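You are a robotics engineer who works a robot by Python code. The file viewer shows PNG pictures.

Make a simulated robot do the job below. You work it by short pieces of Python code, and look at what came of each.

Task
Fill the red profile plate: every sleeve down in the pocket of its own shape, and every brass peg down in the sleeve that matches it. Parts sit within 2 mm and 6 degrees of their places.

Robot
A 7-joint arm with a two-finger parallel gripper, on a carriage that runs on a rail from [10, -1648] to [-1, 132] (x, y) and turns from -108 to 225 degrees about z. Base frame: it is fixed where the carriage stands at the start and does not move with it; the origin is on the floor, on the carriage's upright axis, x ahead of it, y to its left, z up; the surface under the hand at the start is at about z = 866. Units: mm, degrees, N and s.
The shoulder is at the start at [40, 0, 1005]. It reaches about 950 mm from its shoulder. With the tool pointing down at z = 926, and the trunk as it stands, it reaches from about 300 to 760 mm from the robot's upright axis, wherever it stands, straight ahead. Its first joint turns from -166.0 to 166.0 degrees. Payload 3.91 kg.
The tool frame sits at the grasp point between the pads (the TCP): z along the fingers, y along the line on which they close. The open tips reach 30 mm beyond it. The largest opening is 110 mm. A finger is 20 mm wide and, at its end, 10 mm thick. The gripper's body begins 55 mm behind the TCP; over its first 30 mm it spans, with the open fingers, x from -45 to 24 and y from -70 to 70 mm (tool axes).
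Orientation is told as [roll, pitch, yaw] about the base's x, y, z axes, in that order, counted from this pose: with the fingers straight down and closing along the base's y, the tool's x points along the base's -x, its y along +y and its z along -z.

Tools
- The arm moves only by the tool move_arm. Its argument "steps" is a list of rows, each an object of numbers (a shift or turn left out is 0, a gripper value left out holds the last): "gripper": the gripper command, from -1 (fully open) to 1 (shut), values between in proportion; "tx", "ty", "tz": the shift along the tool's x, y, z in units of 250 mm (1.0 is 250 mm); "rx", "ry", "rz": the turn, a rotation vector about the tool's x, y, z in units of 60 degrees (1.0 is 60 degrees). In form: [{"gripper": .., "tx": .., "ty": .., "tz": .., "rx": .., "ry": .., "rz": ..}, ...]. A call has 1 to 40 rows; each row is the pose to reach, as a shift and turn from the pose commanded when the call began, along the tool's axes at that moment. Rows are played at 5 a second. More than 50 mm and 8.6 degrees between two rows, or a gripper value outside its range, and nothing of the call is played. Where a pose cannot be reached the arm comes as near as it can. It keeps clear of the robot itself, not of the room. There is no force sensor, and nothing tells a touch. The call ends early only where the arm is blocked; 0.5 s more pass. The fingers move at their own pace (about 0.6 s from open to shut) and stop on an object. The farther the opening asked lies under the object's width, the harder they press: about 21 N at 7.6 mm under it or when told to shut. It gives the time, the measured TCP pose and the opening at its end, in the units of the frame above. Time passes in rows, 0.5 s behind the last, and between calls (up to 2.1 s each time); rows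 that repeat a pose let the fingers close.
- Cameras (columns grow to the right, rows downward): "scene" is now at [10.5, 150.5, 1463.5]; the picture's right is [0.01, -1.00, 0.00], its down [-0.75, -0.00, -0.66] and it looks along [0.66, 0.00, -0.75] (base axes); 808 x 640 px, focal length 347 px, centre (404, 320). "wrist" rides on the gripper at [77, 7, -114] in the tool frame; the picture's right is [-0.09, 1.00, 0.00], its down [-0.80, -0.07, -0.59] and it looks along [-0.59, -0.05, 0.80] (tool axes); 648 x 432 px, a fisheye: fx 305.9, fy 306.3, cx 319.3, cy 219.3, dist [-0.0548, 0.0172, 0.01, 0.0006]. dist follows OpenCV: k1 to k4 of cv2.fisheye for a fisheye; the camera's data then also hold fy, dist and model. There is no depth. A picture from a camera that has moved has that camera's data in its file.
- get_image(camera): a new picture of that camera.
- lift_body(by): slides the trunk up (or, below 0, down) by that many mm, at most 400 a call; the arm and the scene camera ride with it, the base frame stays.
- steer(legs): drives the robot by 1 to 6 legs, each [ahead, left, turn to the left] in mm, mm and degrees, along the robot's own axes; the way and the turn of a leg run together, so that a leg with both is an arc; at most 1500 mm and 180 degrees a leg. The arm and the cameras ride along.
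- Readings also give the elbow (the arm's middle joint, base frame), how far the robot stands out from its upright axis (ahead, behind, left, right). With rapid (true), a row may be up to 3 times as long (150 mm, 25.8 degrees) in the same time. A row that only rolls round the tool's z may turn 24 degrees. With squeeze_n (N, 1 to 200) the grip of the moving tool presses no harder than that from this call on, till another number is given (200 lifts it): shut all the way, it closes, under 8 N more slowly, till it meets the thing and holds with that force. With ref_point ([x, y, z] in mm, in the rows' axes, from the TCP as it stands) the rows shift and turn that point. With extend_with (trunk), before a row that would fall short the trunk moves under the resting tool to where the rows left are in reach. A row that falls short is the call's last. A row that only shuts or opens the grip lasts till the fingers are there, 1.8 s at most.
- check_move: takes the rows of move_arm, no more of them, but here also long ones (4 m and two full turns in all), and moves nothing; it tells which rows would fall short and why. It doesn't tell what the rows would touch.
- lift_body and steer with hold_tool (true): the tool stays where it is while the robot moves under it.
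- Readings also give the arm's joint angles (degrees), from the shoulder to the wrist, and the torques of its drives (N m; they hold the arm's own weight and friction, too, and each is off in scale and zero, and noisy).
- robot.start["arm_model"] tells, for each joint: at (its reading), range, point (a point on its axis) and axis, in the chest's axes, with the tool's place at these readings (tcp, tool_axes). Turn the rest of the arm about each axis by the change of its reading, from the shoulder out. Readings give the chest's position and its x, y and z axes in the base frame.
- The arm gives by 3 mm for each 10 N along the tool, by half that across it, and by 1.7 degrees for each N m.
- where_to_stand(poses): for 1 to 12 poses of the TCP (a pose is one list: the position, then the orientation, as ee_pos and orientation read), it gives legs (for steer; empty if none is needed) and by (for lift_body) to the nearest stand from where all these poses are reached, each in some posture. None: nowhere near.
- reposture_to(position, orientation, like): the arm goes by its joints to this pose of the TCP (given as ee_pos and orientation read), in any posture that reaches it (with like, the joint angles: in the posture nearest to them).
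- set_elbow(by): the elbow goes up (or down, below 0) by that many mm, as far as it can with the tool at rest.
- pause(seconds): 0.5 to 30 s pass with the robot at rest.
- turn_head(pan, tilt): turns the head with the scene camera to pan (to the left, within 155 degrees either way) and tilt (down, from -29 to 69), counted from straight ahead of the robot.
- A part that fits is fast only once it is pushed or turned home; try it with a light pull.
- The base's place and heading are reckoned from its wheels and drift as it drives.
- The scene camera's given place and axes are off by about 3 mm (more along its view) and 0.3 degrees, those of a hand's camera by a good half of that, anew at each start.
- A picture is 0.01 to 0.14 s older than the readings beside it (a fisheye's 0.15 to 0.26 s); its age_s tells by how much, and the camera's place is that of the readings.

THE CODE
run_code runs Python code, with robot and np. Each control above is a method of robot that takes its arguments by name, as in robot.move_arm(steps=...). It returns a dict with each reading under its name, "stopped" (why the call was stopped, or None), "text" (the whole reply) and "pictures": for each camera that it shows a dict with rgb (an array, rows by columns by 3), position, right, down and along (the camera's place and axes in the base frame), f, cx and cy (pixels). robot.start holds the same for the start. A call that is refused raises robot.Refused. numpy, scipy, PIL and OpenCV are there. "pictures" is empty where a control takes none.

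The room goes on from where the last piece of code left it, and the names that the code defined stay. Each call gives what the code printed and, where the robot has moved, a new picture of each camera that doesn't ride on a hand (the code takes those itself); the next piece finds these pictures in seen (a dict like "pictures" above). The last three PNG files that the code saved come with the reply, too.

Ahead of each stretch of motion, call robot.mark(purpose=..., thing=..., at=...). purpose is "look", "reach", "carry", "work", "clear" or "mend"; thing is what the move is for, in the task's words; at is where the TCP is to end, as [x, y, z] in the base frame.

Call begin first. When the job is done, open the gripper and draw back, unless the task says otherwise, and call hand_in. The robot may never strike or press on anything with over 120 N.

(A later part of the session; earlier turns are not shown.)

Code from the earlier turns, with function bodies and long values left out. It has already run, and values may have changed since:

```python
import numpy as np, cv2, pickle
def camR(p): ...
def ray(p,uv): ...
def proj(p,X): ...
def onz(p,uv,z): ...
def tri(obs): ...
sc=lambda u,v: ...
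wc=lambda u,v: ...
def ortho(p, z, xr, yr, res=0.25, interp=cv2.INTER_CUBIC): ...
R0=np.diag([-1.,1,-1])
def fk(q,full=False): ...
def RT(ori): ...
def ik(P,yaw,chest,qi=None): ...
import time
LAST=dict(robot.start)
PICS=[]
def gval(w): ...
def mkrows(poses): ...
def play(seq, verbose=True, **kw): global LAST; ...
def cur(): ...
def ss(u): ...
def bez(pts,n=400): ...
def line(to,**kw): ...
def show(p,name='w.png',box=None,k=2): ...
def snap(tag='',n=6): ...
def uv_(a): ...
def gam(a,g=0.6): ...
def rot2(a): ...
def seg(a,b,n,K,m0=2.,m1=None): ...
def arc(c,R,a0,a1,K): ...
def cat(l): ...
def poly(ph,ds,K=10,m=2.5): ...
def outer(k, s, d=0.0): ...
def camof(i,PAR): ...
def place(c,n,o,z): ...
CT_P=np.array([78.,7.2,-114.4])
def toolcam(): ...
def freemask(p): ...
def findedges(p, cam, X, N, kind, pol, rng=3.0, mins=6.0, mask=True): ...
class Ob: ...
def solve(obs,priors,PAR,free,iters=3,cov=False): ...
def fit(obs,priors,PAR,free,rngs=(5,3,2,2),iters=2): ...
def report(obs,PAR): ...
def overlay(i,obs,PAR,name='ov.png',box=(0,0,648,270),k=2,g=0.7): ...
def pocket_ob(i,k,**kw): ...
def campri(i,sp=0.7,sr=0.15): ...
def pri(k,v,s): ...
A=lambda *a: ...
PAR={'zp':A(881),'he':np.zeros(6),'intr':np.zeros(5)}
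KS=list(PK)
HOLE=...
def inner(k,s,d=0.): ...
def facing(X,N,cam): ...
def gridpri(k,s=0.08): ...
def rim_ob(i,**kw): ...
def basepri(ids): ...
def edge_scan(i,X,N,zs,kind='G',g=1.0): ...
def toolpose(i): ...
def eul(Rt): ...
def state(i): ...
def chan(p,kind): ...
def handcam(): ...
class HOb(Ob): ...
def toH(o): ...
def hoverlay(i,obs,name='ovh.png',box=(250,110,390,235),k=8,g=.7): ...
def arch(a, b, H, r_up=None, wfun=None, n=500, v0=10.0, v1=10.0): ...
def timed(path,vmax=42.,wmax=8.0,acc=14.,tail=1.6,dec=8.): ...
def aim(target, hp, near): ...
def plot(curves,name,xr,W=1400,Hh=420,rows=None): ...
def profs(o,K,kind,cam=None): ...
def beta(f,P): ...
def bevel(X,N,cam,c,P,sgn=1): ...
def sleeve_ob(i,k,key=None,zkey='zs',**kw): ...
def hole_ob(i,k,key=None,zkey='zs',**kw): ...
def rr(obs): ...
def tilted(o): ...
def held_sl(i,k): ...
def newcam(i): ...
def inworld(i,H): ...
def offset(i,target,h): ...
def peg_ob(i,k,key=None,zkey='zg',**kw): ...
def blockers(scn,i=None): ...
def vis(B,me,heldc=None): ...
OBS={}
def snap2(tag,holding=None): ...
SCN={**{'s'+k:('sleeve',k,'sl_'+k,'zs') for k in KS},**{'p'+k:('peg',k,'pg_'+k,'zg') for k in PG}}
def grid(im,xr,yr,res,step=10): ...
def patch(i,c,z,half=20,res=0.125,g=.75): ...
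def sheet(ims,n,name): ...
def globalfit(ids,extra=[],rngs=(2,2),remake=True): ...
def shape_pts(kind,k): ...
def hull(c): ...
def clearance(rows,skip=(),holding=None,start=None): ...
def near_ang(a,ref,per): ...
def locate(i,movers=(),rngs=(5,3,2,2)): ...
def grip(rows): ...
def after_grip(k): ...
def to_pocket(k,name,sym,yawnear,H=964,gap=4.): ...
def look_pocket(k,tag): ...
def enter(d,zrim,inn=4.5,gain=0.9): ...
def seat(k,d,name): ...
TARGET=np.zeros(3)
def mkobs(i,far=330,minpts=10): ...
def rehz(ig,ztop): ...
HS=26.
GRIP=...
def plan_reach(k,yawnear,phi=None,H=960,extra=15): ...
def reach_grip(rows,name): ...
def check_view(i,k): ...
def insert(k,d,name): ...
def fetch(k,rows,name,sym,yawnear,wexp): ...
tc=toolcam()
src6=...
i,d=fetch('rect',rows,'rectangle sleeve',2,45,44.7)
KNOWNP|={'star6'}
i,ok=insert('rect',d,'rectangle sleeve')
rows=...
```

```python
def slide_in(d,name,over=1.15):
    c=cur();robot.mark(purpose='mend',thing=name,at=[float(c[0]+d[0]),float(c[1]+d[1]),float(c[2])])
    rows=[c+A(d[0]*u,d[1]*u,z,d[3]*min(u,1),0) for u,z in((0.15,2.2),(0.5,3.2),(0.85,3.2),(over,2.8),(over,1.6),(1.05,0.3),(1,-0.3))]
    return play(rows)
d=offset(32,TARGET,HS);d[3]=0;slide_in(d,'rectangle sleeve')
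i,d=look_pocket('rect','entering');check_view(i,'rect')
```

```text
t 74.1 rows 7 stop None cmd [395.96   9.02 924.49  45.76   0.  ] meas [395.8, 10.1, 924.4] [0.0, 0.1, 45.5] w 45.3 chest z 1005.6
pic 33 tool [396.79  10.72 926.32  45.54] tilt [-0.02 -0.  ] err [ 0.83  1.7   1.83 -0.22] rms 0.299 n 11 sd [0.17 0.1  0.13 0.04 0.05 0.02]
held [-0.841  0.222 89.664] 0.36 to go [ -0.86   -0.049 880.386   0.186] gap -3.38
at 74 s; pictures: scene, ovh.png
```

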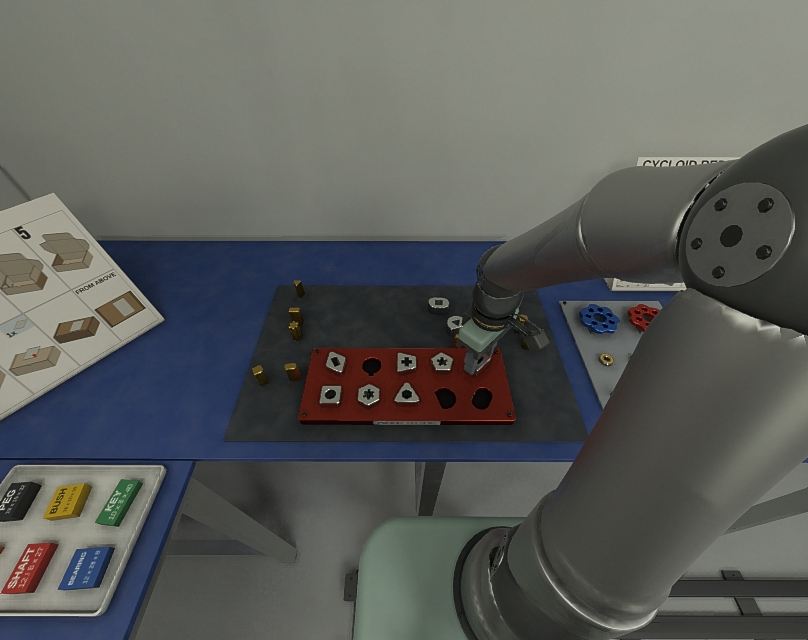

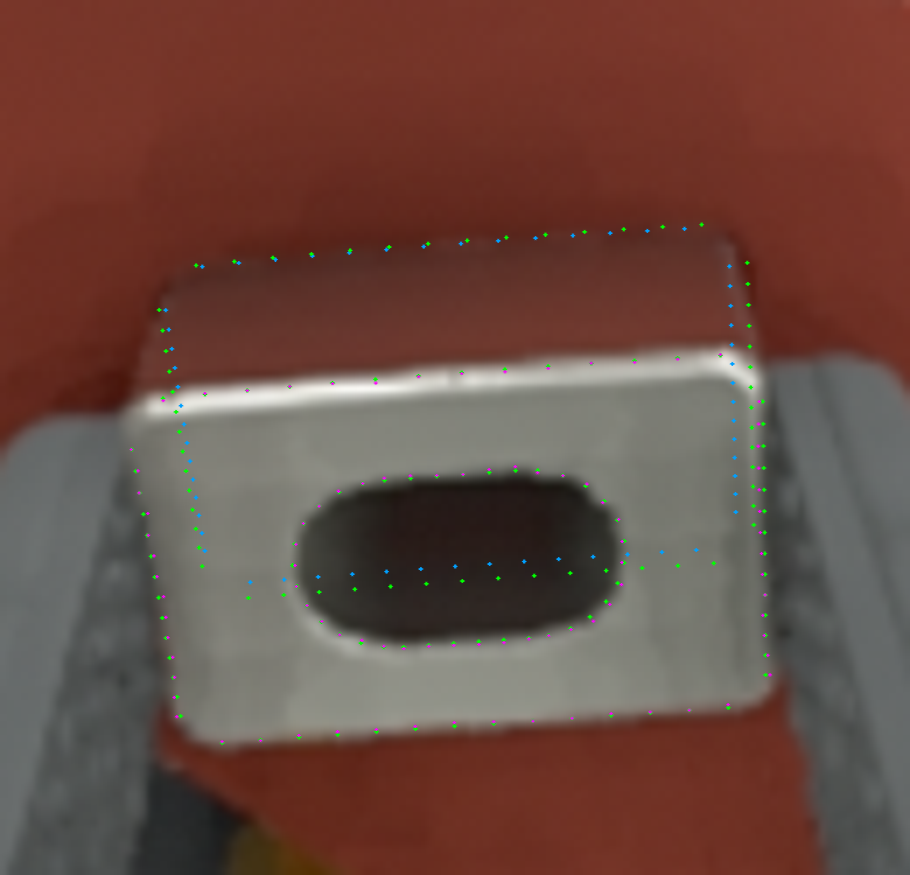

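```python
robot.mark(purpose='carry',thing='rectangle sleeve',at=[395.5,9.0,917.5])
d[2]-=1.0
i=seat('rect',d,'rectangle sleeve')
def insert(k,d,name):
    h0=PAR['held'].copy();enter(d,PAR['zp'][0],inn=5.,gain=0.78);i,d=look_pocket(k,'entering')
    if d[2]-PAR['zp'][0]<-2.4 and np.abs(PAR['held']-h0)[:2].max()<0.6: return seat(k,d,name),True
    print('NOT IN');check_view(i,k);return i,False
rows=plan_reach('D',109,extra=14)
print(LAST['joint angles'])
```

```text
t 75.2 rows 4 stop None cmd [395.53   9.   917.57  45.76  56.3 ] meas [396.2, 8.8, 916.0] [0.1, 0.1, 45.7] w 56.3 chest z 1005.6
pic 34 tool [396.66  10.84 916.91  45.58] tilt [-0.05  0.06] err [ 1.12  1.84 -0.66 -0.17] rms 0.294 n 14 sd [0.15 0.09 0.12 0.03 0.05 0.02]
seated off [0.474 0.039 0.226]
  free z [898.211] usual [898.015] 0.299
D to [506.212  42.53  910.587 108.787  47.2  ] 15 [('srect', 3.3), ('pcross', 3.5), ('sD', 5.7), ('soval', 10.6)]
[29.1, 10.8, 32.9, 131.2, -9.2, 40.2, -35.1]
at 75 s; pictures: scene, ovh.png
```

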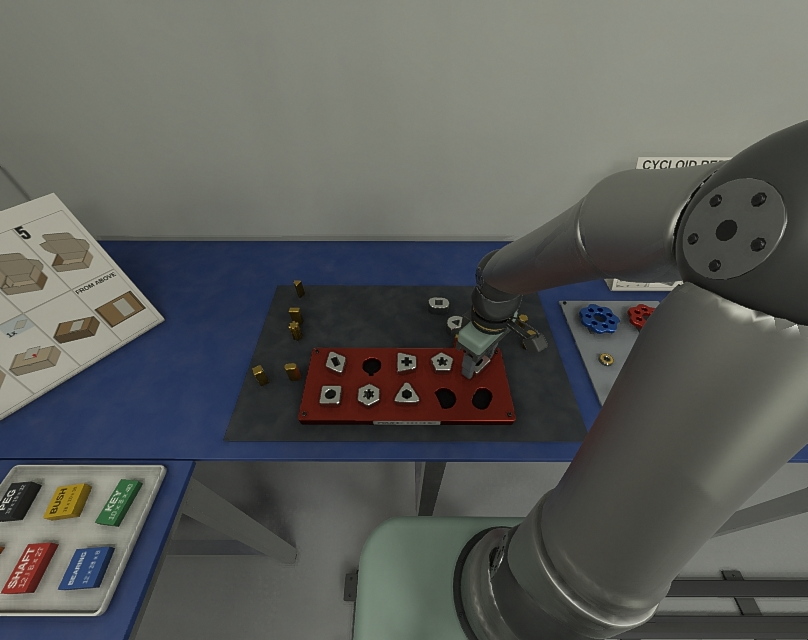

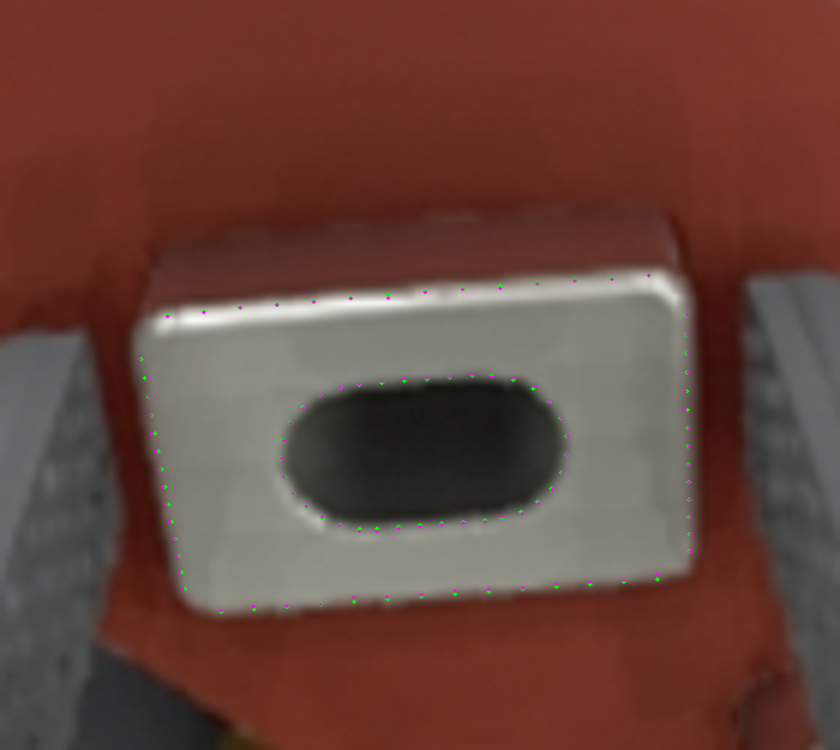

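```python
rows=plan_reach('key',121,phi=55,extra=15)
def dry(rows): print(robot.check_move(steps=mkrows([(s[:3],RT([0,0,s[3]]),s[4]) for s in rows]))['text'])
dry(rows)
for y in (19,):
    GRIP['D']=([90],0,42.3);_=plan_reach('D',y,extra=14)
```

```text
key to [569.647 -92.862 910.587 121.412  52.   ] 16 [('srect', 3.2), ('skey', 6.2), ('phex', 16.0), ('spent', 20.6)]
every row is in reach
D to [501.951  41.08  910.587  18.787  56.3  ] 10 [('srect', 3.4), ('sD', 5.8), ('pcross', 19.5), ('spent', 20.2)]
at 75 s; pictures: scene
```

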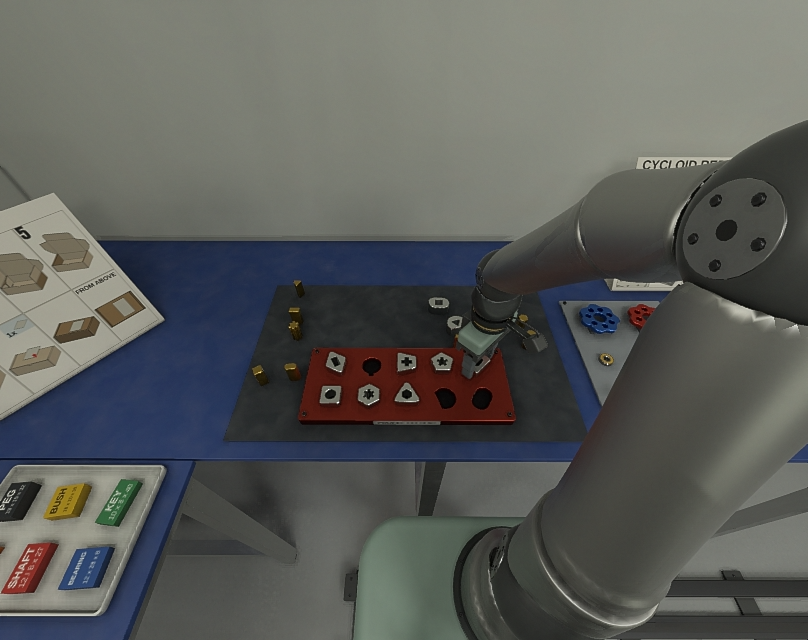

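```python
i,d=fetch('key',rows,'keyed round sleeve',1,-35,37)
```

```text
t 79.4 rows 17 stop None cmd [569.65 -92.86 910.59 121.41   0.  ] meas [569.8, -94.3, 910.1] [-0.1, -0.3, 121.4] w 37.2 chest z 1005.2
pic 35 tool [569.08 -92.38 910.62 121.46] tilt [-0.08 -0.29] err [-0.57  0.48  0.03  0.05] rms 0.77 n 1 sd [0.55 0.47 0.58 0.14 0.13 0.14]
held [  -2.075    0.31  -144.467] before closing [  -0.707   -0.23  -145.048] hz [-20.335] rms 0.425
  free fit [  -1.758    0.278 -144.31 ] [-20.92] [-0.096 -0.652] 0.421
to [395.484 218.518 934.596 -35.169   0.   ] 26 [('pD', 9.6), ('pcross', 9.8), ('pstar5', 10.4), ('strap', 19.6)]
t 85.1 rows 26 stop None cmd [395.48 218.52 934.6  -35.17   0.  ] meas [396.8, 218.3, 933.8] [-0.1, 0.0, -35.1] w 37.2 chest z 1005.0
pic 36 tool [395.67 218.02 934.68 -34.96] tilt [-0.12 -0.  ] err [ 0.19 -0.5   0.09  0.21] rms 0.373 n 13 sd [0.19 0.09 0.1  0.03 0.07 0.02]
held [  -2.01     0.201 -144.525] 0.433 to go [ -0.157   0.663 888.346  -0.152] gap 4.59
at 85 s; pictures: scene, ovh.png, ov.png
```

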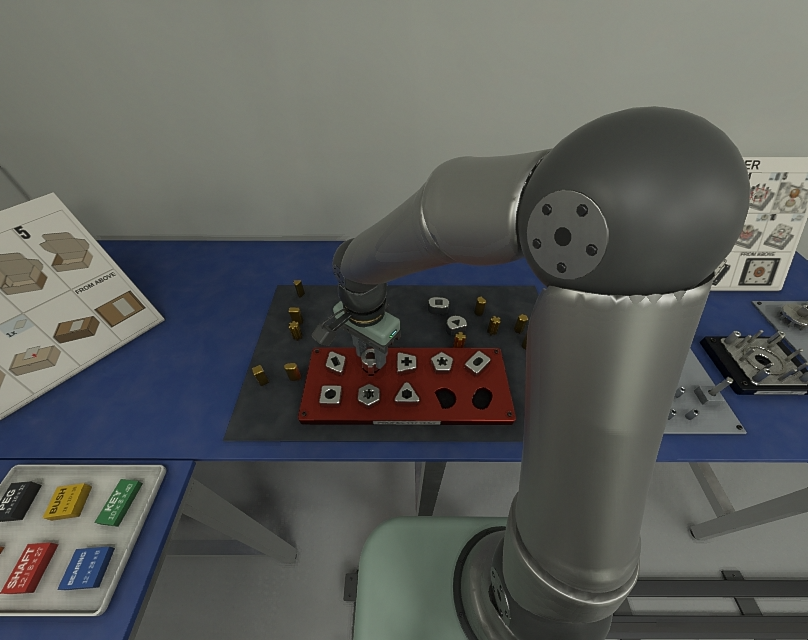

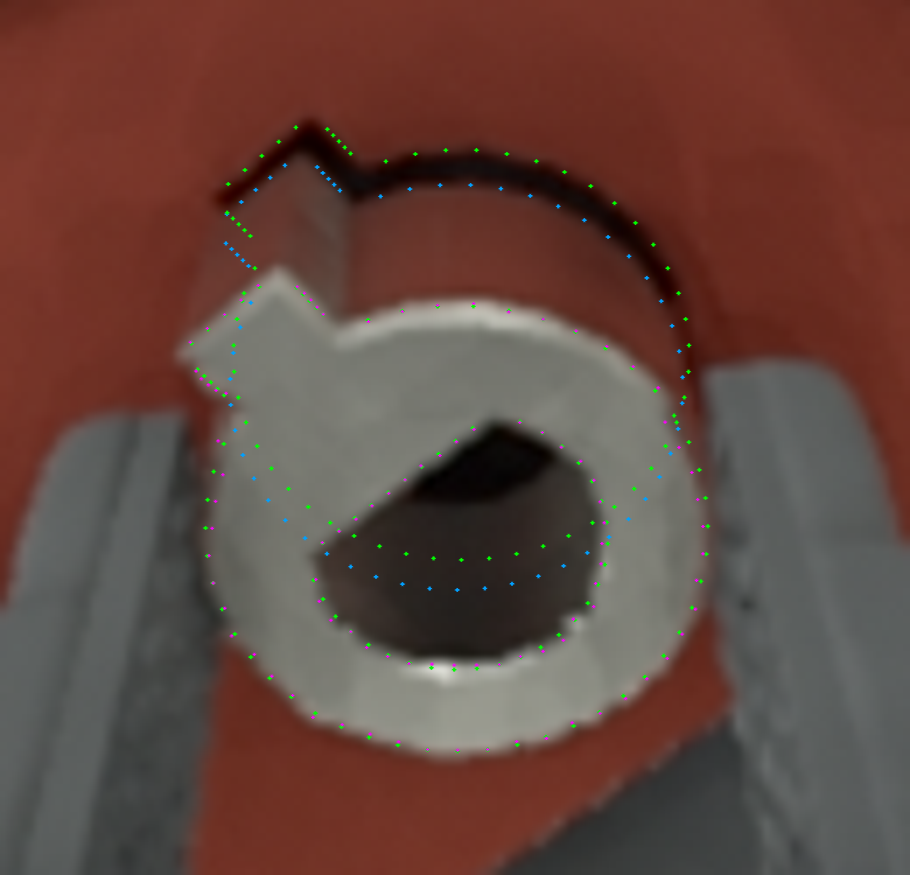

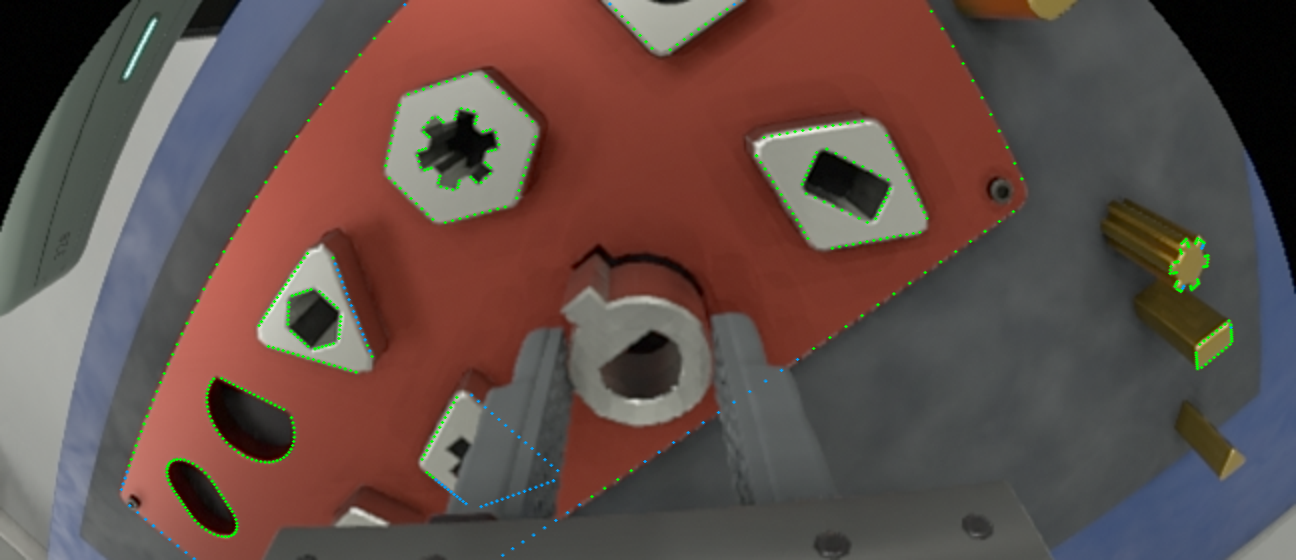

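```python
i,ok=insert('key',d,'keyed round sleeve')
if ok:
    rows=plan_reach('oval',-92,extra=15);dry(rows)
```

```text
t 86.5 rows 5 stop None cmd [395.36 219.04 925.01 -35.32   0.  ] meas [396.3, 219.1, 924.9] [-0.1, 0.0, -35.1] w 37.2 chest z 1005.0
pic 37 tool [395.57 219.04 924.82 -34.96] tilt [-0.1  -0.01] err [ 0.2   0.01 -0.19  0.36] rms 0.381 n 13 sd [0.17 0.08 0.09 0.03 0.06 0.02]
held [  -2.007    0.244 -144.627] 0.42 to go [ -0.081  -0.401 878.489  -0.05 ] gap -5.27
t 87.6 rows 4 stop None cmd [395.32 218.83 918.98 -35.32  48.2 ] meas [395.4, 219.7, 917.6] [-0.3, 0.1, -35.6] w 48.1 chest z 1005.0
pic 38 tool [396.27 219.06 918.1  -35.38] tilt [-0.15  0.02] err [ 0.95  0.23 -0.88 -0.06] rms 0.377 n 14 sd [0.16 0.08 0.09 0.03 0.06 0.02]
seated off [ 0.122  0.153 -0.662]
  free z [898.585] usual [898.015] 0.37
oval to [564.336  76.449 910.587 -94.225  46.5  ] 14 [('skey', 4.2), ('soval', 6.4), ('strap', 14.3), ('sD', 15.9)]
every row is in reach
at 88 s; pictures: scene, ovh.png
```

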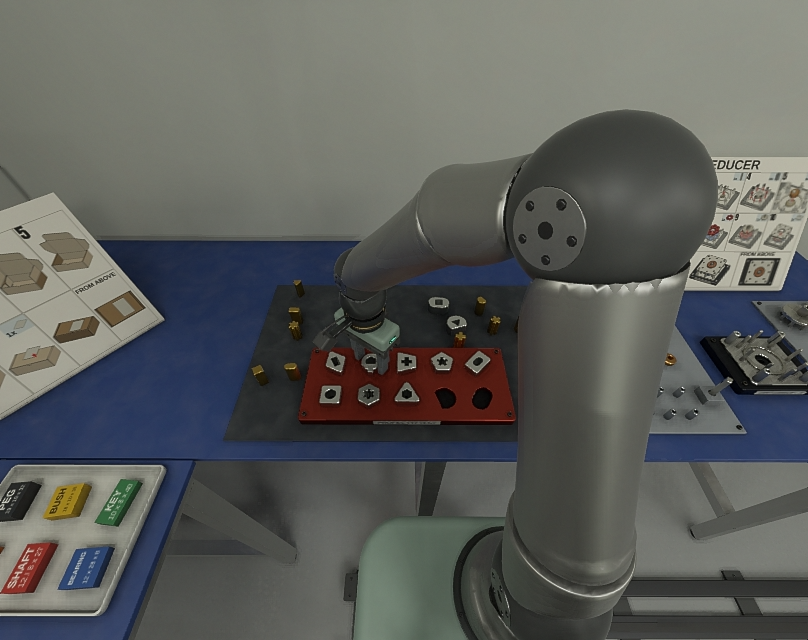

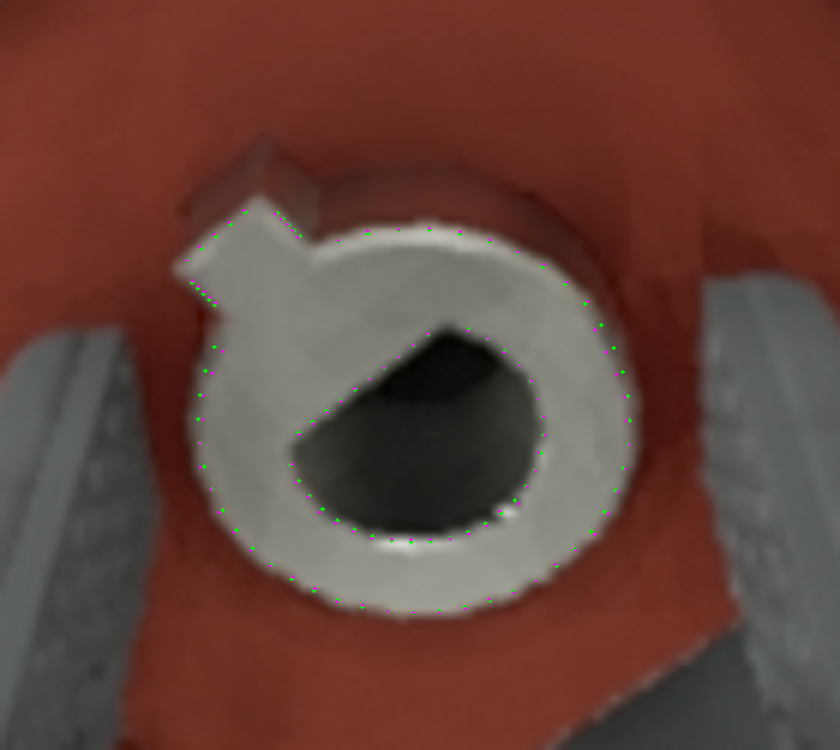

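```python
i,d=fetch('oval',rows,'oval sleeve',2,-30,31.5);print(LAST['joint angles'])
```

```text
t 91.4 rows 15 stop None cmd [564.34  76.45 910.59 -94.23   0.  ] meas [564.8, 75.0, 909.9] [0.0, 0.0, -94.2] w 31.7 chest z 1005.2
pic 39 tool [563.42  76.3  909.36 -94.12] tilt [-0.14  0.07] err [-0.92 -0.15 -1.23  0.1 ] rms 0.407 n 9 sd [0.23 0.24 0.25 0.05 0.06 0.05]
held [ -0.634   0.463 180.224] before closing [ -0.215   0.905 179.895] hz [-19.074] rms 0.45
  free fit [ -1.248   0.556 180.107] [-17.972] [-0.26   1.284] 0.403
to [323.817   9.12  933.335 -30.013   0.   ] 15 [('pcross', 10.8), ('srect', 19.7), ('sD', 20.7), ('spent', 20.9)]
t 94.7 rows 15 stop None cmd [323.82   9.12 933.33 -30.01   0.  ] meas [325.2, 9.1, 932.3] [0.2, 0.2, -30.3] w 31.7 chest z 1005.2
pic 40 tool [325.01   9.21 933.99 -30.18] tilt [-0.02  0.1 ] err [ 1.2   0.09  0.65 -0.17] rms 0.311 n 10 sd [0.2  0.21 0.19 0.06 0.07 0.04]
held [ -0.69    0.172 179.98 ] 0.466 to go [ -0.979   0.125 888.918   0.411] gap 5.16
[10.3, -2.3, 11.7, 141.7, 1.0, 40.7, 31.0]
at 95 s; pictures: scene, ovh.png, ov.png
```

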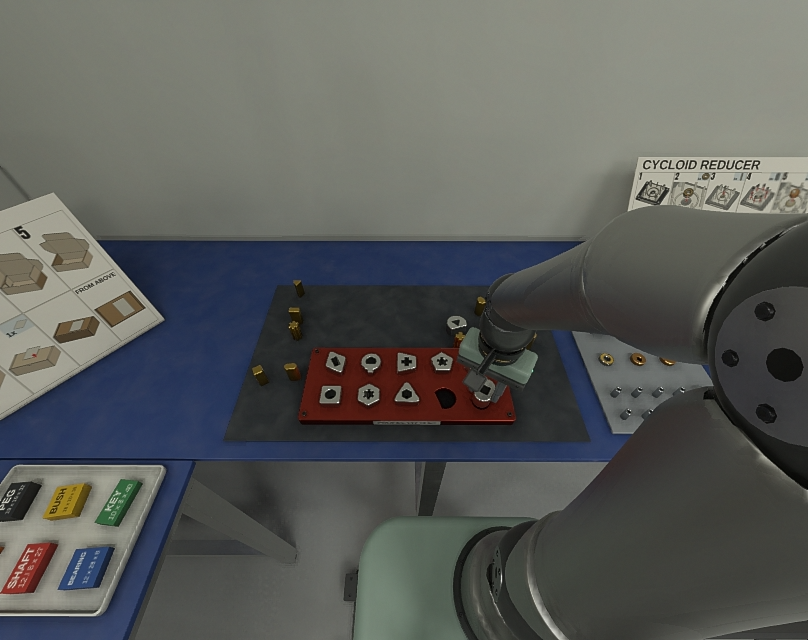

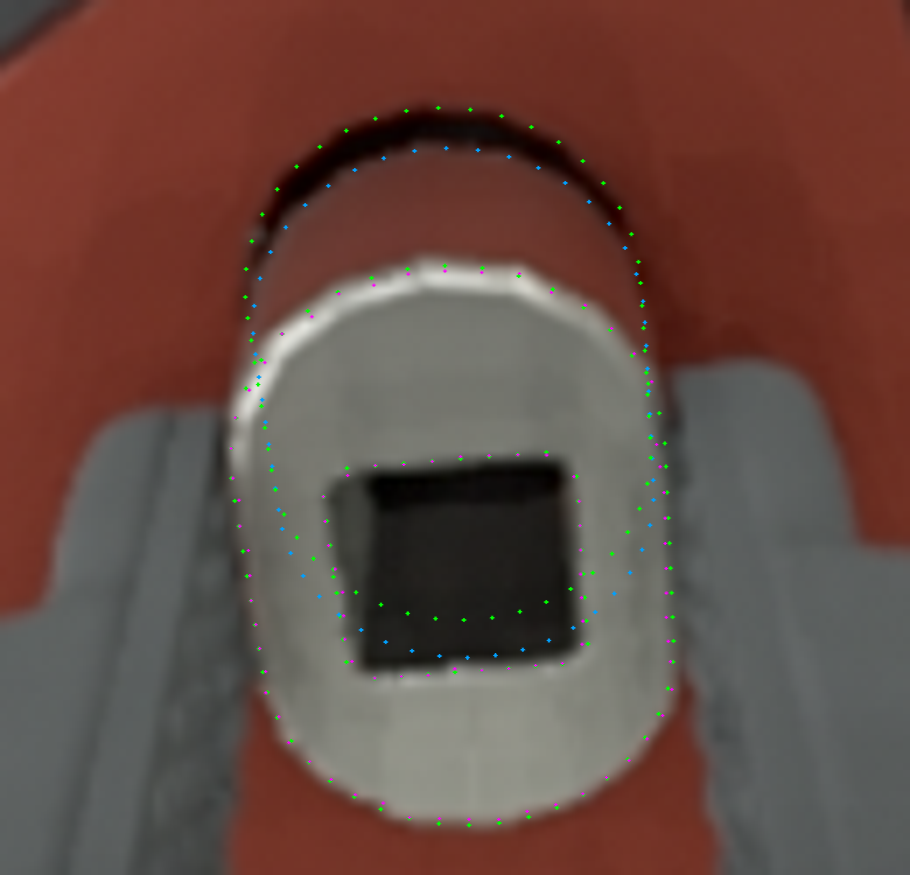

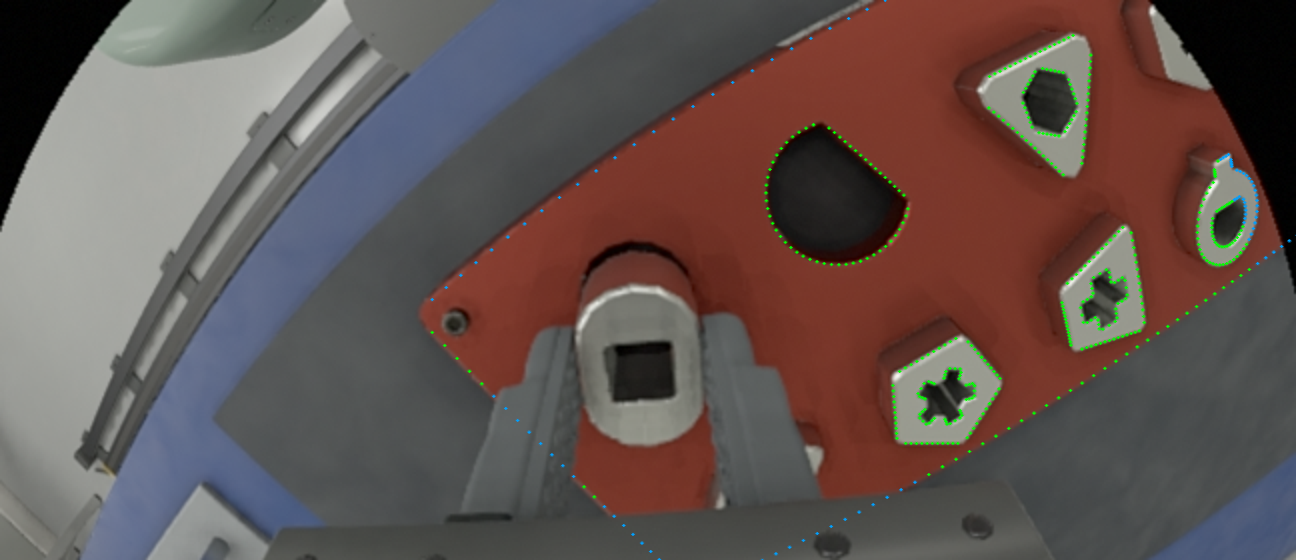

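```python
i,ok=insert('oval',d,'oval sleeve')
if ok:
    rows=plan_reach('D',19,extra=14);dry(rows)
```

```text
t 96.4 rows 7 stop None cmd [323.05   9.22 923.18 -29.6    0.  ] meas [323.4, 8.9, 923.1] [0.2, 0.1, -29.9] w 31.7 chest z 1005.2
pic 41 tool [323.51   9.15 923.97 -29.68] tilt [-0.01  0.11] err [ 0.46 -0.06  0.8  -0.07] rms 0.32 n 10 sd [0.18 0.2  0.19 0.06 0.07 0.04]
held [ -0.669   0.171 180.108] 0.476 to go [  0.509   0.192 878.902  -0.222] gap -4.86
t 97.7 rows 4 stop None cmd [323.31   9.31 916.74 -29.6   42.7 ] meas [323.2, 9.0, 914.8] [0.2, 0.2, -29.7] w 43.0 chest z 1005.2
pic 42 tool [323.1    9.22 915.93 -29.65] tilt [-0.12  0.17] err [-0.21 -0.09 -0.81 -0.05] rms 0.349 n 12 sd [0.18 0.19 0.17 0.06 0.06 0.04]
seated off [-0.234 -0.441  0.618]
  free z [897.7] usual [898.015] 0.375
D to [501.951  41.08  910.587  18.787  56.3  ] 13 [('soval', 4.4), ('sD', 5.8), ('pcross', 22.5), ('srect', 25.0)]
every row is in reach
at 98 s; pictures: scene, ovh.png
```

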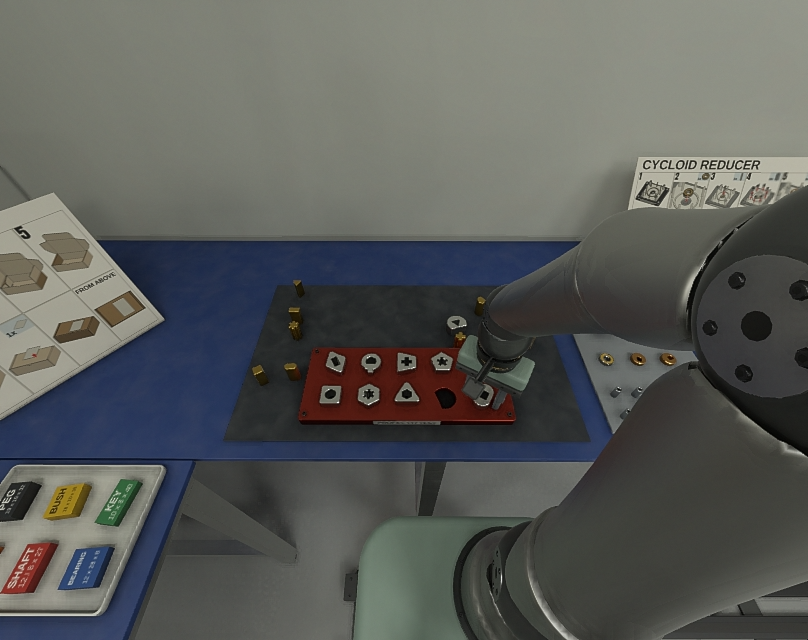

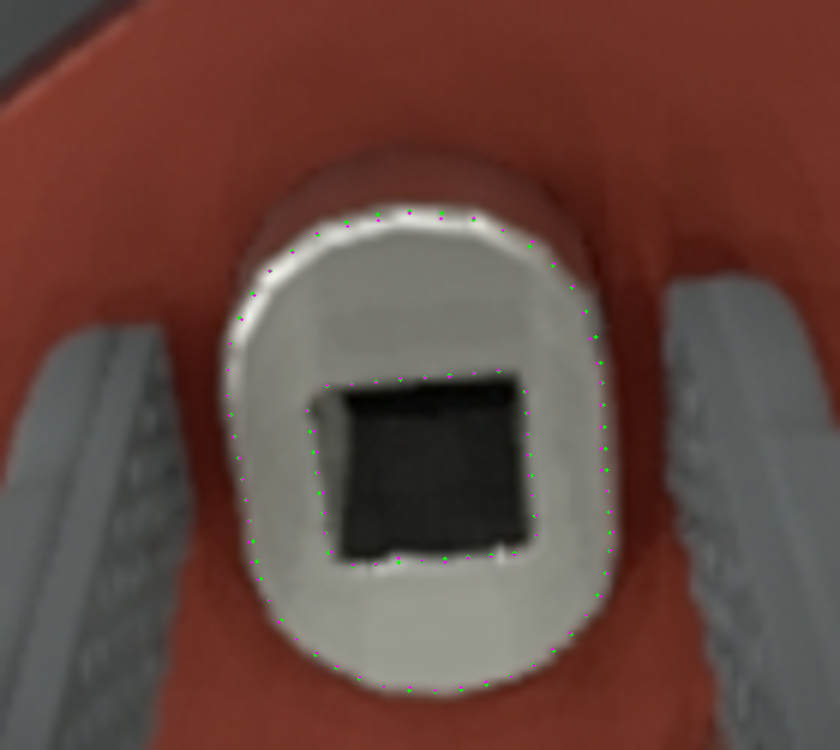

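```python
i,d=fetch('D',rows,'D sleeve',1,-70,42.3);print(LAST['joint angles'])
```

```text
t 101.2 rows 14 stop None cmd [501.95  41.08 910.59  18.79   0.  ] meas [502.7, 40.4, 910.8] [0.0, -0.1, 18.8] w 41.8 chest z 1005.0
pic 43 tool [502.57  42.56 910.88  18.82] tilt [-0.05 -0.11] err [0.62 1.48 0.29 0.03] rms 0.416 n 11 sd [0.21 0.11 0.06 0.04 0.09 0.02]
held [ -0.864   0.488 179.784] before closing [ -1.063  -1.202 179.967] hz [-20.59] rms 0.435
  free fit [ -0.073   0.39  179.855] [-21.97] [-0.188  0.392] 0.329
to [322.804  78.721 934.852 -69.46    0.   ] 18 [('pcross', 5.5), ('spent', 19.4), ('srect', 19.8), ('soval', 25.7)]
t 105.0 rows 18 stop None cmd [322.8   78.72 934.85 -69.46   0.  ] meas [322.4, 78.3, 934.7] [0.0, 0.0, -69.4] w 41.8 chest z 1005.0
pic 44 tool [323.24  79.26 935.89 -69.41] tilt [-0.18 -0.11] err [0.43 0.54 1.04 0.05] rms 0.381 n 9 sd [0.23 0.22 0.18 0.07 0.09 0.04]
held [ -0.743   0.258 180.153] 0.435 to go [ -0.218  -0.297 889.295  -0.423] gap 5.53
[-1.4, -1.4, 14.0, 140.2, 0.4, 41.2, 84.5]
at 105 s; pictures: scene, ovh.png, ov.png
```

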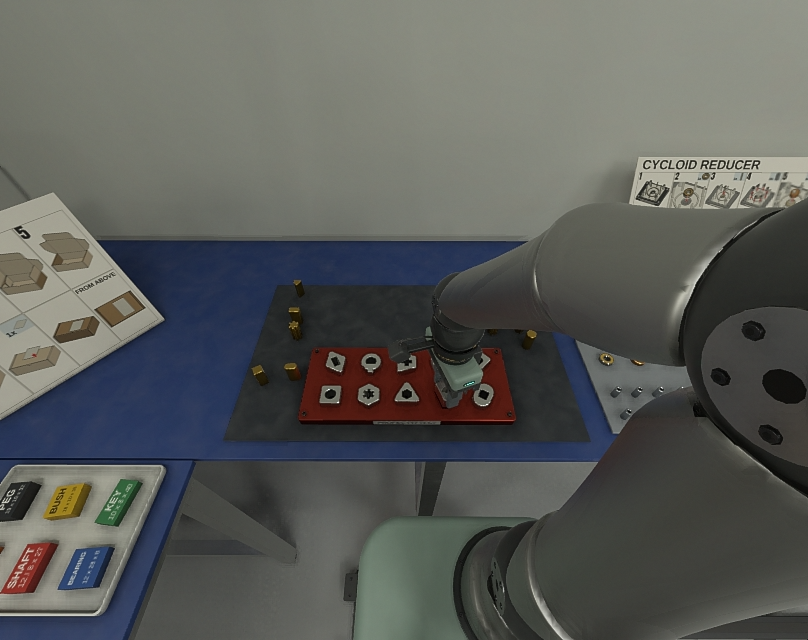

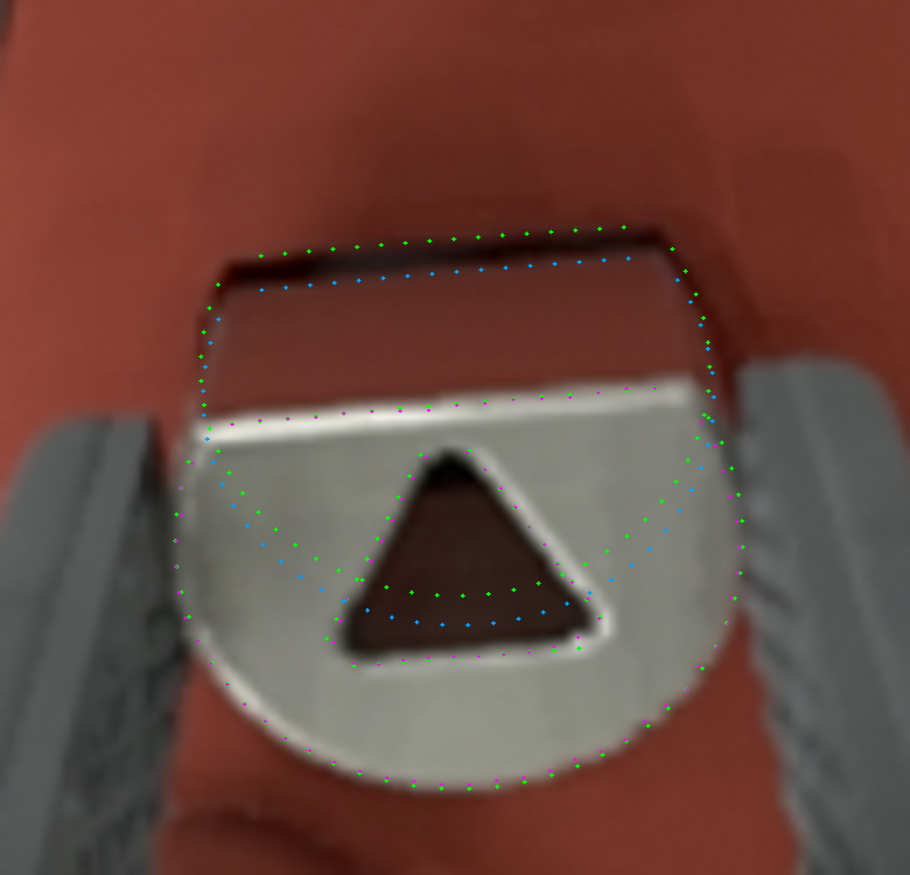

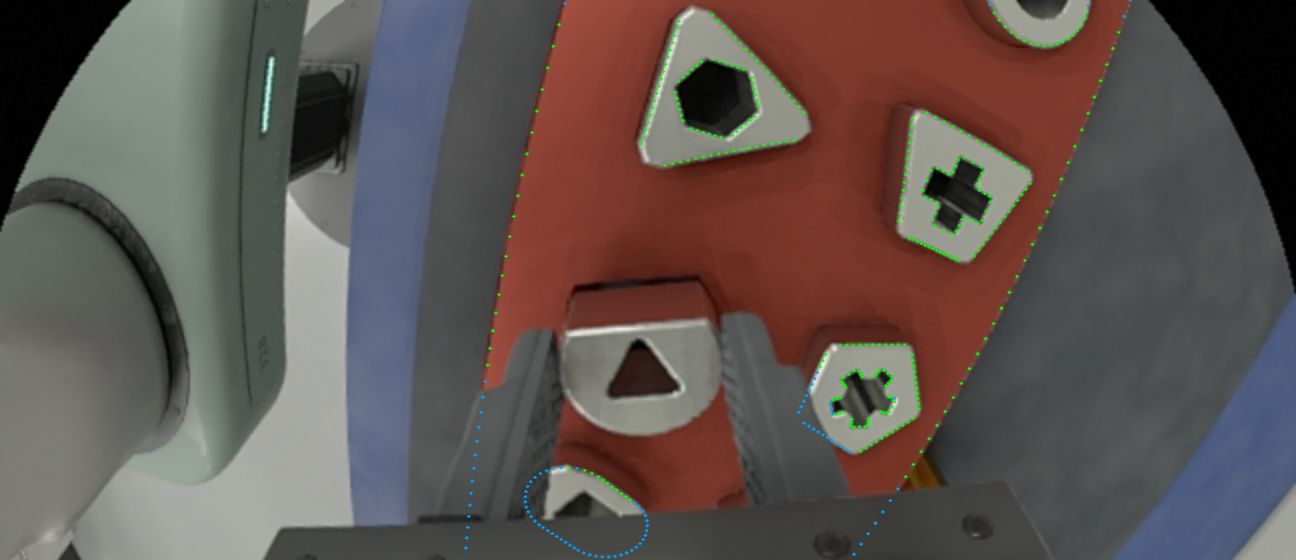

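```python
i,ok=insert('D',d,'D sleeve')
if ok:
    ids=[0,1,2,3,4,5,8,9,10,11,13,14,15,17,18,19,21,22,23,25,26,27,29,30,31,34,36,38,39,40,42,43,44,i]
    t0=time.time();sd=globalfit(ids,rngs=(2,2));print(time.time()-t0)
    for k in ('zp','zs','zi','zg','clr','pclr','pitch','he'):print(k,PAR[k])
    for k in KS: print(k,PAR['in_'+k]-PAR['pk_'+k],'hole',HOLE[k],PAR['h_'+HOLE[k]],PAR['ho_'+k],'peg',PAR['pg_'+HOLE[k]])
```

```text
t 106.3 rows 5 stop None cmd [322.63  78.49 924.32 -69.88   0.  ] meas [323.8, 77.7, 923.2] [-0.1, 0.0, -70.0] w 41.8 chest z 1004.9
pic 45 tool [323.4   78.71 925.92 -69.85] tilt [-0.18 -0.13] err [0.76 0.22 1.6  0.03] rms 0.379 n 8 sd [0.23 0.22 0.18 0.08 0.09 0.04]
held [ -0.717   0.284 180.153] 0.419 to go [ -0.425   0.277 879.324   0.025] gap -4.44
t 107.5 rows 4 stop None cmd [322.42  78.63 917.46 -69.88  52.8 ] meas [323.3, 78.5, 915.8] [-0.1, 0.0, -70.1] w 52.8 chest z 1004.9
pic 46 tool [323.07  77.4  917.71 -69.91] tilt [-0.1  -0.12] err [ 0.65 -1.22  0.25 -0.02] rms 0.391 n 10 sd [0.2  0.2  0.17 0.08 0.09 0.04]
seated off [ 0.103 -0.639 -0.334]
  free z [897.264] usual [898.015] 0.386
rms 0.31 446
93.82741737365723
zp [883.623]
zs [890.214]
zi [897.898]
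zg [907.92]
clr [0.601]
pclr [0.368]
pitch [35.975 69.969]
he [ 0.217 -0.537 -0.38  -0.173 -0.082  0.041]
rhomb [-0.24  -0.314  0.06 ] hole rect [11.308  6.502] [0. 0. 0.] peg [522.536 397.08   89.5  ]
key [   0.034    0.082 -360.664] hole D [10.752  6.246] [0. 0. 0.] peg [555.788 -18.71  -53.569]
trap [-0.306  0.035 -0.294] hole cross [10.87   4.379] [0. 0. 0.] peg [451.713  39.844  -7.771]
pent [ 0.239  0.146 72.034] hole star5 [10.936  2.94   7.277] [0. 0. 0.] peg [496.829 -39.843  10.429]
rect [  0.361   0.022 180.218] hole oval [11.901  6.964] [0. 0. 0.] peg [375.602 372.681  96.975]
square [-0.249 -0.202 89.72 ] hole round [10.229] [0. 0. 0.] peg [ 458.638 -107.209    5.145]
hex [ 0.336 -0.028 -0.116] hole star6 [10.723  2.601  7.549] [0. 0. 0.] peg [479.02  388.85    7.391]
tri [ 0.325  0.18  -0.309] hole hex [9.324] [0. 0. 0.] peg [ 503.234 -100.088    4.803]
D [ 0.038 -0.657 -0.47 ] hole tri [6.529] [-1.849 -0.017  0.352] peg [610.726 409.613  61.172]
oval [ -0.132  -0.355 180.469] hole square [8.791] [0. 0. 0.] peg [367.006 433.482  31.918]
at 108 s; pictures: scene, ovh.png
```

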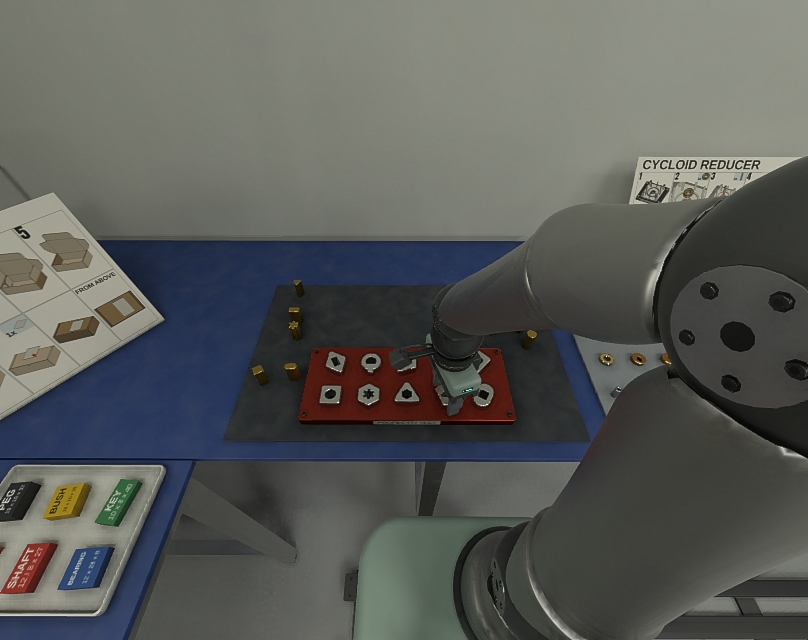

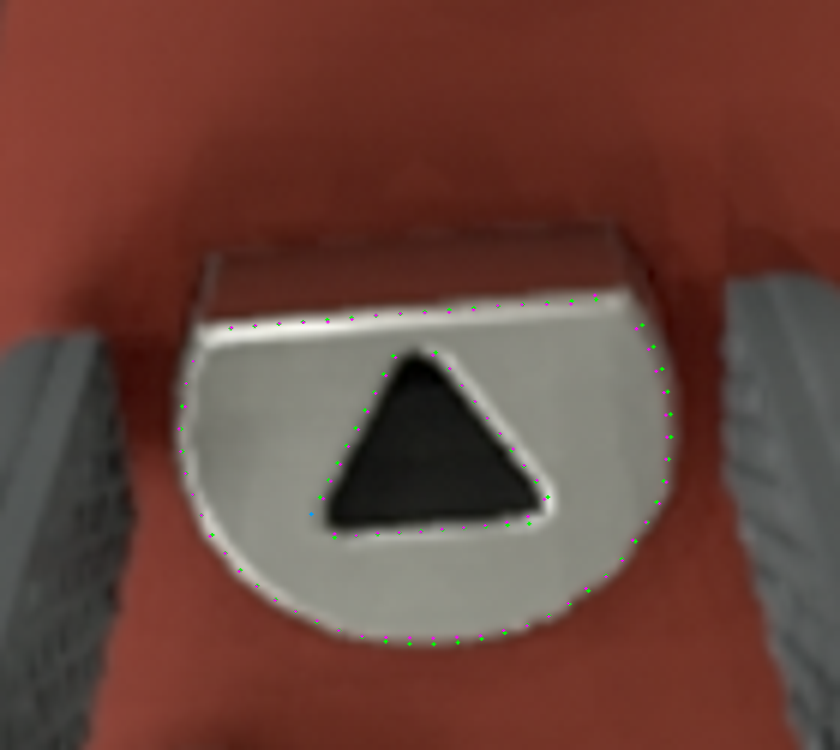

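```python
HP=44.
SLV={v:k for k,v in HOLE.items()}
PSYM=dict(round=360,hex=6,square=4,rect=2,oval=2,tri=3,D=1,cross=4,star5=5,star6=6)
PGRIP=dict(round=([90],0,19.7),hex=([30,90,150],0,17.9),square=([0,90],0,16.8),rect=([0],0,21.9),oval=([90],0,13.2),tri=([0,120,240],2.5,17.2),D=([0],-2.25,16.3),cross=([45,135],0,20.5),star5=([0,72,144,216,288],0.25,20.6),star6=([30,90,150],0,20.1))
src8=r'''
def peg_want(k,yawnear):
    o=PAR['pg_'+k];phis,off,w=PGRIP[k]
    if k=='round': return np.r_[o[:2],PAR['zg'][0]+15.5,yawnear],w
    ph=min(phis,key=lambda f:abs(near_ang(o[2]+f-90,yawnear,180)-yawnear));yaw=near_ang(o[2]+ph-90,yawnear,180)
    return np.r_[o[:2]+off*uv_(o[2]+ph)-0.2*uv_(yaw+90),PAR['zg'][0]+15.5,yaw],w
def peg_reach(k,yawnear,name,H=968):
    want,w=peg_want(k,yawnear);T=np.r_[want,w+16];T[2]+=19
    rows=timed(arch(cur(),T,H,v0=19,v1=10));cl=clearance(np.vstack([rows,np.r_[want,w+13]]));print(k,'to',T,len(rows),cl)
    assert min(c for n,c in cl)>2.5 and cl[2][1]>8
    robot.mark(purpose='reach',thing=name,at=[float(v) for v in want[:3]]);play(rows)
    i=snap2('above %s peg'%k);old=PAR['pg_'+k].copy();s=locate(i,['pg_'+k]);print('peg',PAR['pg_'+k],'was',old)
    want,w=peg_want(k,s[3] if k!='round' else cur()[3]);d=want-s;print('to go',d)
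    hoverlay(i,[o for o in OBS[i] if 'pg_'+k in o.deps],'ovp.png',box=(270,120,370,210),k=6)
    return i,d,w
def held_pg(i,k): return [tilted(toH(peg_ob(i,k,'held','hz',sig=0.45,mins=8)))]
def peg_grip(k,d,w):
    global IG
    c=cur();T=c+A(d[0]*.9,d[1]*.9,d[2]+0.3,d[3],0);T[4]=w+10
    r=grip(line(T,vmax=16,acc=7));del SCN['p'+k]
    IG=i=snap2('holding %s peg'%k,('peg',k));s=locate(i);o=PAR['pg_'+k]
    PAR['hz']=A(PAR['zg'][0]-s[2]);PAR['ht'][:]=0
    PAR['held']=np.r_[rot2(-s[3])@(o[:2]-s[:2]),o[2]-s[3]];pr_=PAR['held'].copy()
    ho=held_pg(i,k);fit(ho,[pri('held',pr_,A(3,3,.1 if k=='round' else 5))],PAR,['held'],(4,3,2,2));print('held',PAR['held'],'before closing',pr_,'hz',PAR['hz'],'rms',rr(ho),'width',r['gripper_width'],'expected',w)
    up=(toolpose(i)[1]@R0.T).T@A(0,0,1);LEAN[:]=[up[0],0];print('lean',LEAN*HP)
    hoverlay(i,ho+[peg_bottom(i,k)],box=(270,110,370,220),k=7);return r
LEAN=np.zeros(2)
def peg_bottom(i,k):
    def fn(P,cam):
        X,N=place(*inner(k,P['h_'+k],-P['pclr'][0]),P['held'],P['hz'][0]-HP+.75);X[:,:2]-=LEAN*HP;return X,N
    b=HOb(i,'bottom',fn,[],'R',1);b.ok=np.zeros(len(inner(k,PAR['h_'+k])[0]),bool);return b
def hole_pose(k):
    s=SLV[k];o=PAR['in_'+s];h=PAR['ho_'+s];return np.r_[o[:2]+rot2(o[2])@h[:2],o[2]+h[2]]
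def peg_offset(i,k):
    s,e=state(i);t=hole_pose(k);b=inworld(i,np.r_[PAR['held'][:2]-LEAN*HP,PAR['hz'][0]-HP])
    return np.r_[t[:2]-b[:2],b[2],0 if k=='round' else near_ang(t[2]-s[3]-PAR['held'][2],0,360/PSYM[k])]
def peg_look(k,tag):
    i=snap2('%s peg %s'%(k,tag),('peg',k));key='in_'+SLV[k];old=PAR[key].copy();s=locate(i)
    ob=[o for o in OBS[i] if key in o.deps]
    h0=PAR['held'].copy();ho=held_pg(i,k);fit(ho,[pri('held',h0,A(3,3,.1 if k=='round' else 5))],PAR,['held'],(3,2,2))
    d0=peg_offset(i,k)
    if ob: fit(ob,[pri(key,old,A(1,1,1))],PAR,[key],(2,2))
    d1=peg_offset(i,k);print('sleeve by itself',PAR[key]-old,[(o.name,int(o.ok.sum())) for o in ob]);PAR[key]=old
    print('held',PAR['held'],rr(ho),'to go',d0,'/',d1,'gap %.2f'%(d0[2]-PAR['zi'][0]))
    hl=hole_ob(i,SLV[k],key,'zi');n=len(inner(k,PAR['h_'+k])[0]);hl.ok=np.ones(n,bool);hl.u=np.zeros((n,2))
    hoverlay(i,ho+[peg_bottom(i,k),hl]+[o for o in ob if 'hole' not in o.name],box=(270,100,370,215),k=9)
    return i,(d0+d1)/2
def peg_carry(k,name,yawnear,H=986,gap=4.):
    t=hole_pose(k);hp=PAR['held'].copy();hp[:2]-=LEAN*HP
    t[2]=yawnear+hp[2] if k=='round' else near_ang(t[2],yawnear+hp[2],360/PSYM[k])
    a=aim(t,hp,yawnear);zh=PAR['zi'][0]+gap+HP-PAR['hz'][0]
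    T=np.r_[a[:2]-BIAS,zh,a[2],0];rows=timed(arch(cur(),T,H,v0=20,v1=12));cl=clearance(rows,skip=('s'+SLV[k],),holding=('peg',k));print('to',T,len(rows),cl)
    assert cl[0][1]>6
    robot.mark(purpose='carry',thing=name,at=[float(T[0]),float(T[1]),float(zh-gap-HS)])
    play(rows);return peg_look(k,'over sleeve')
BIAS=A(0.0,0.0)
'''
open('lib8.py','w').write(src8);exec(src8)
E=np.array([state(p['idx'])[0]-p['cmd'][:4] for p in PICS if 'over pocket' in p['tag']]);print(E,E.mean(0))
i,d,w=peg_reach('cross',-53,'cross peg')
```

```text
[[-0.399 -1.018  0.355  0.158]
 [ 1.922  0.869 -0.254 -0.12 ]
 [ 0.088  1.284 -0.111  0.28 ]
 [ 0.786 -0.375 -1.014  0.423]
 [-0.169  0.463  0.019 -0.207]
 [ 0.964 -0.532  0.828  0.196]
 [ 1.243  0.931 -0.118 -0.286]
 [ 0.476 -0.556  0.114  0.217]
 [ 1.353 -0.022  0.512 -0.139]
 [ 0.631  0.433  0.852  0.077]] [0.69  0.148 0.118 0.06 ]
cross to [451.554  39.723 942.42  -52.771  36.5  ] 11 [('sD', 3.2), ('pcross', 7.9), ('spent', 13.6), ('srect', 14.3)]
t 109.8 rows 11 stop None cmd [451.55  39.72 942.42 -52.77  36.5 ] meas [451.6, 39.9, 941.3] [0.0, 0.4, -53.1] w 37.4 chest z 1005.0
pic 47 tool [451.2   39.18 943.72 -52.75] tilt [-0.24  0.45] err [-0.35 -0.55  1.3   0.03] rms 0.452 n 10 sd [0.24 0.24 0.21 0.09 0.08 0.04]
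peg [451.653  40.115  -8.17 ] was [451.713  39.844  -7.771]
to go [  0.29    0.819 -20.3    -0.425]
at 110 s; pictures: scene, ovp.png
```

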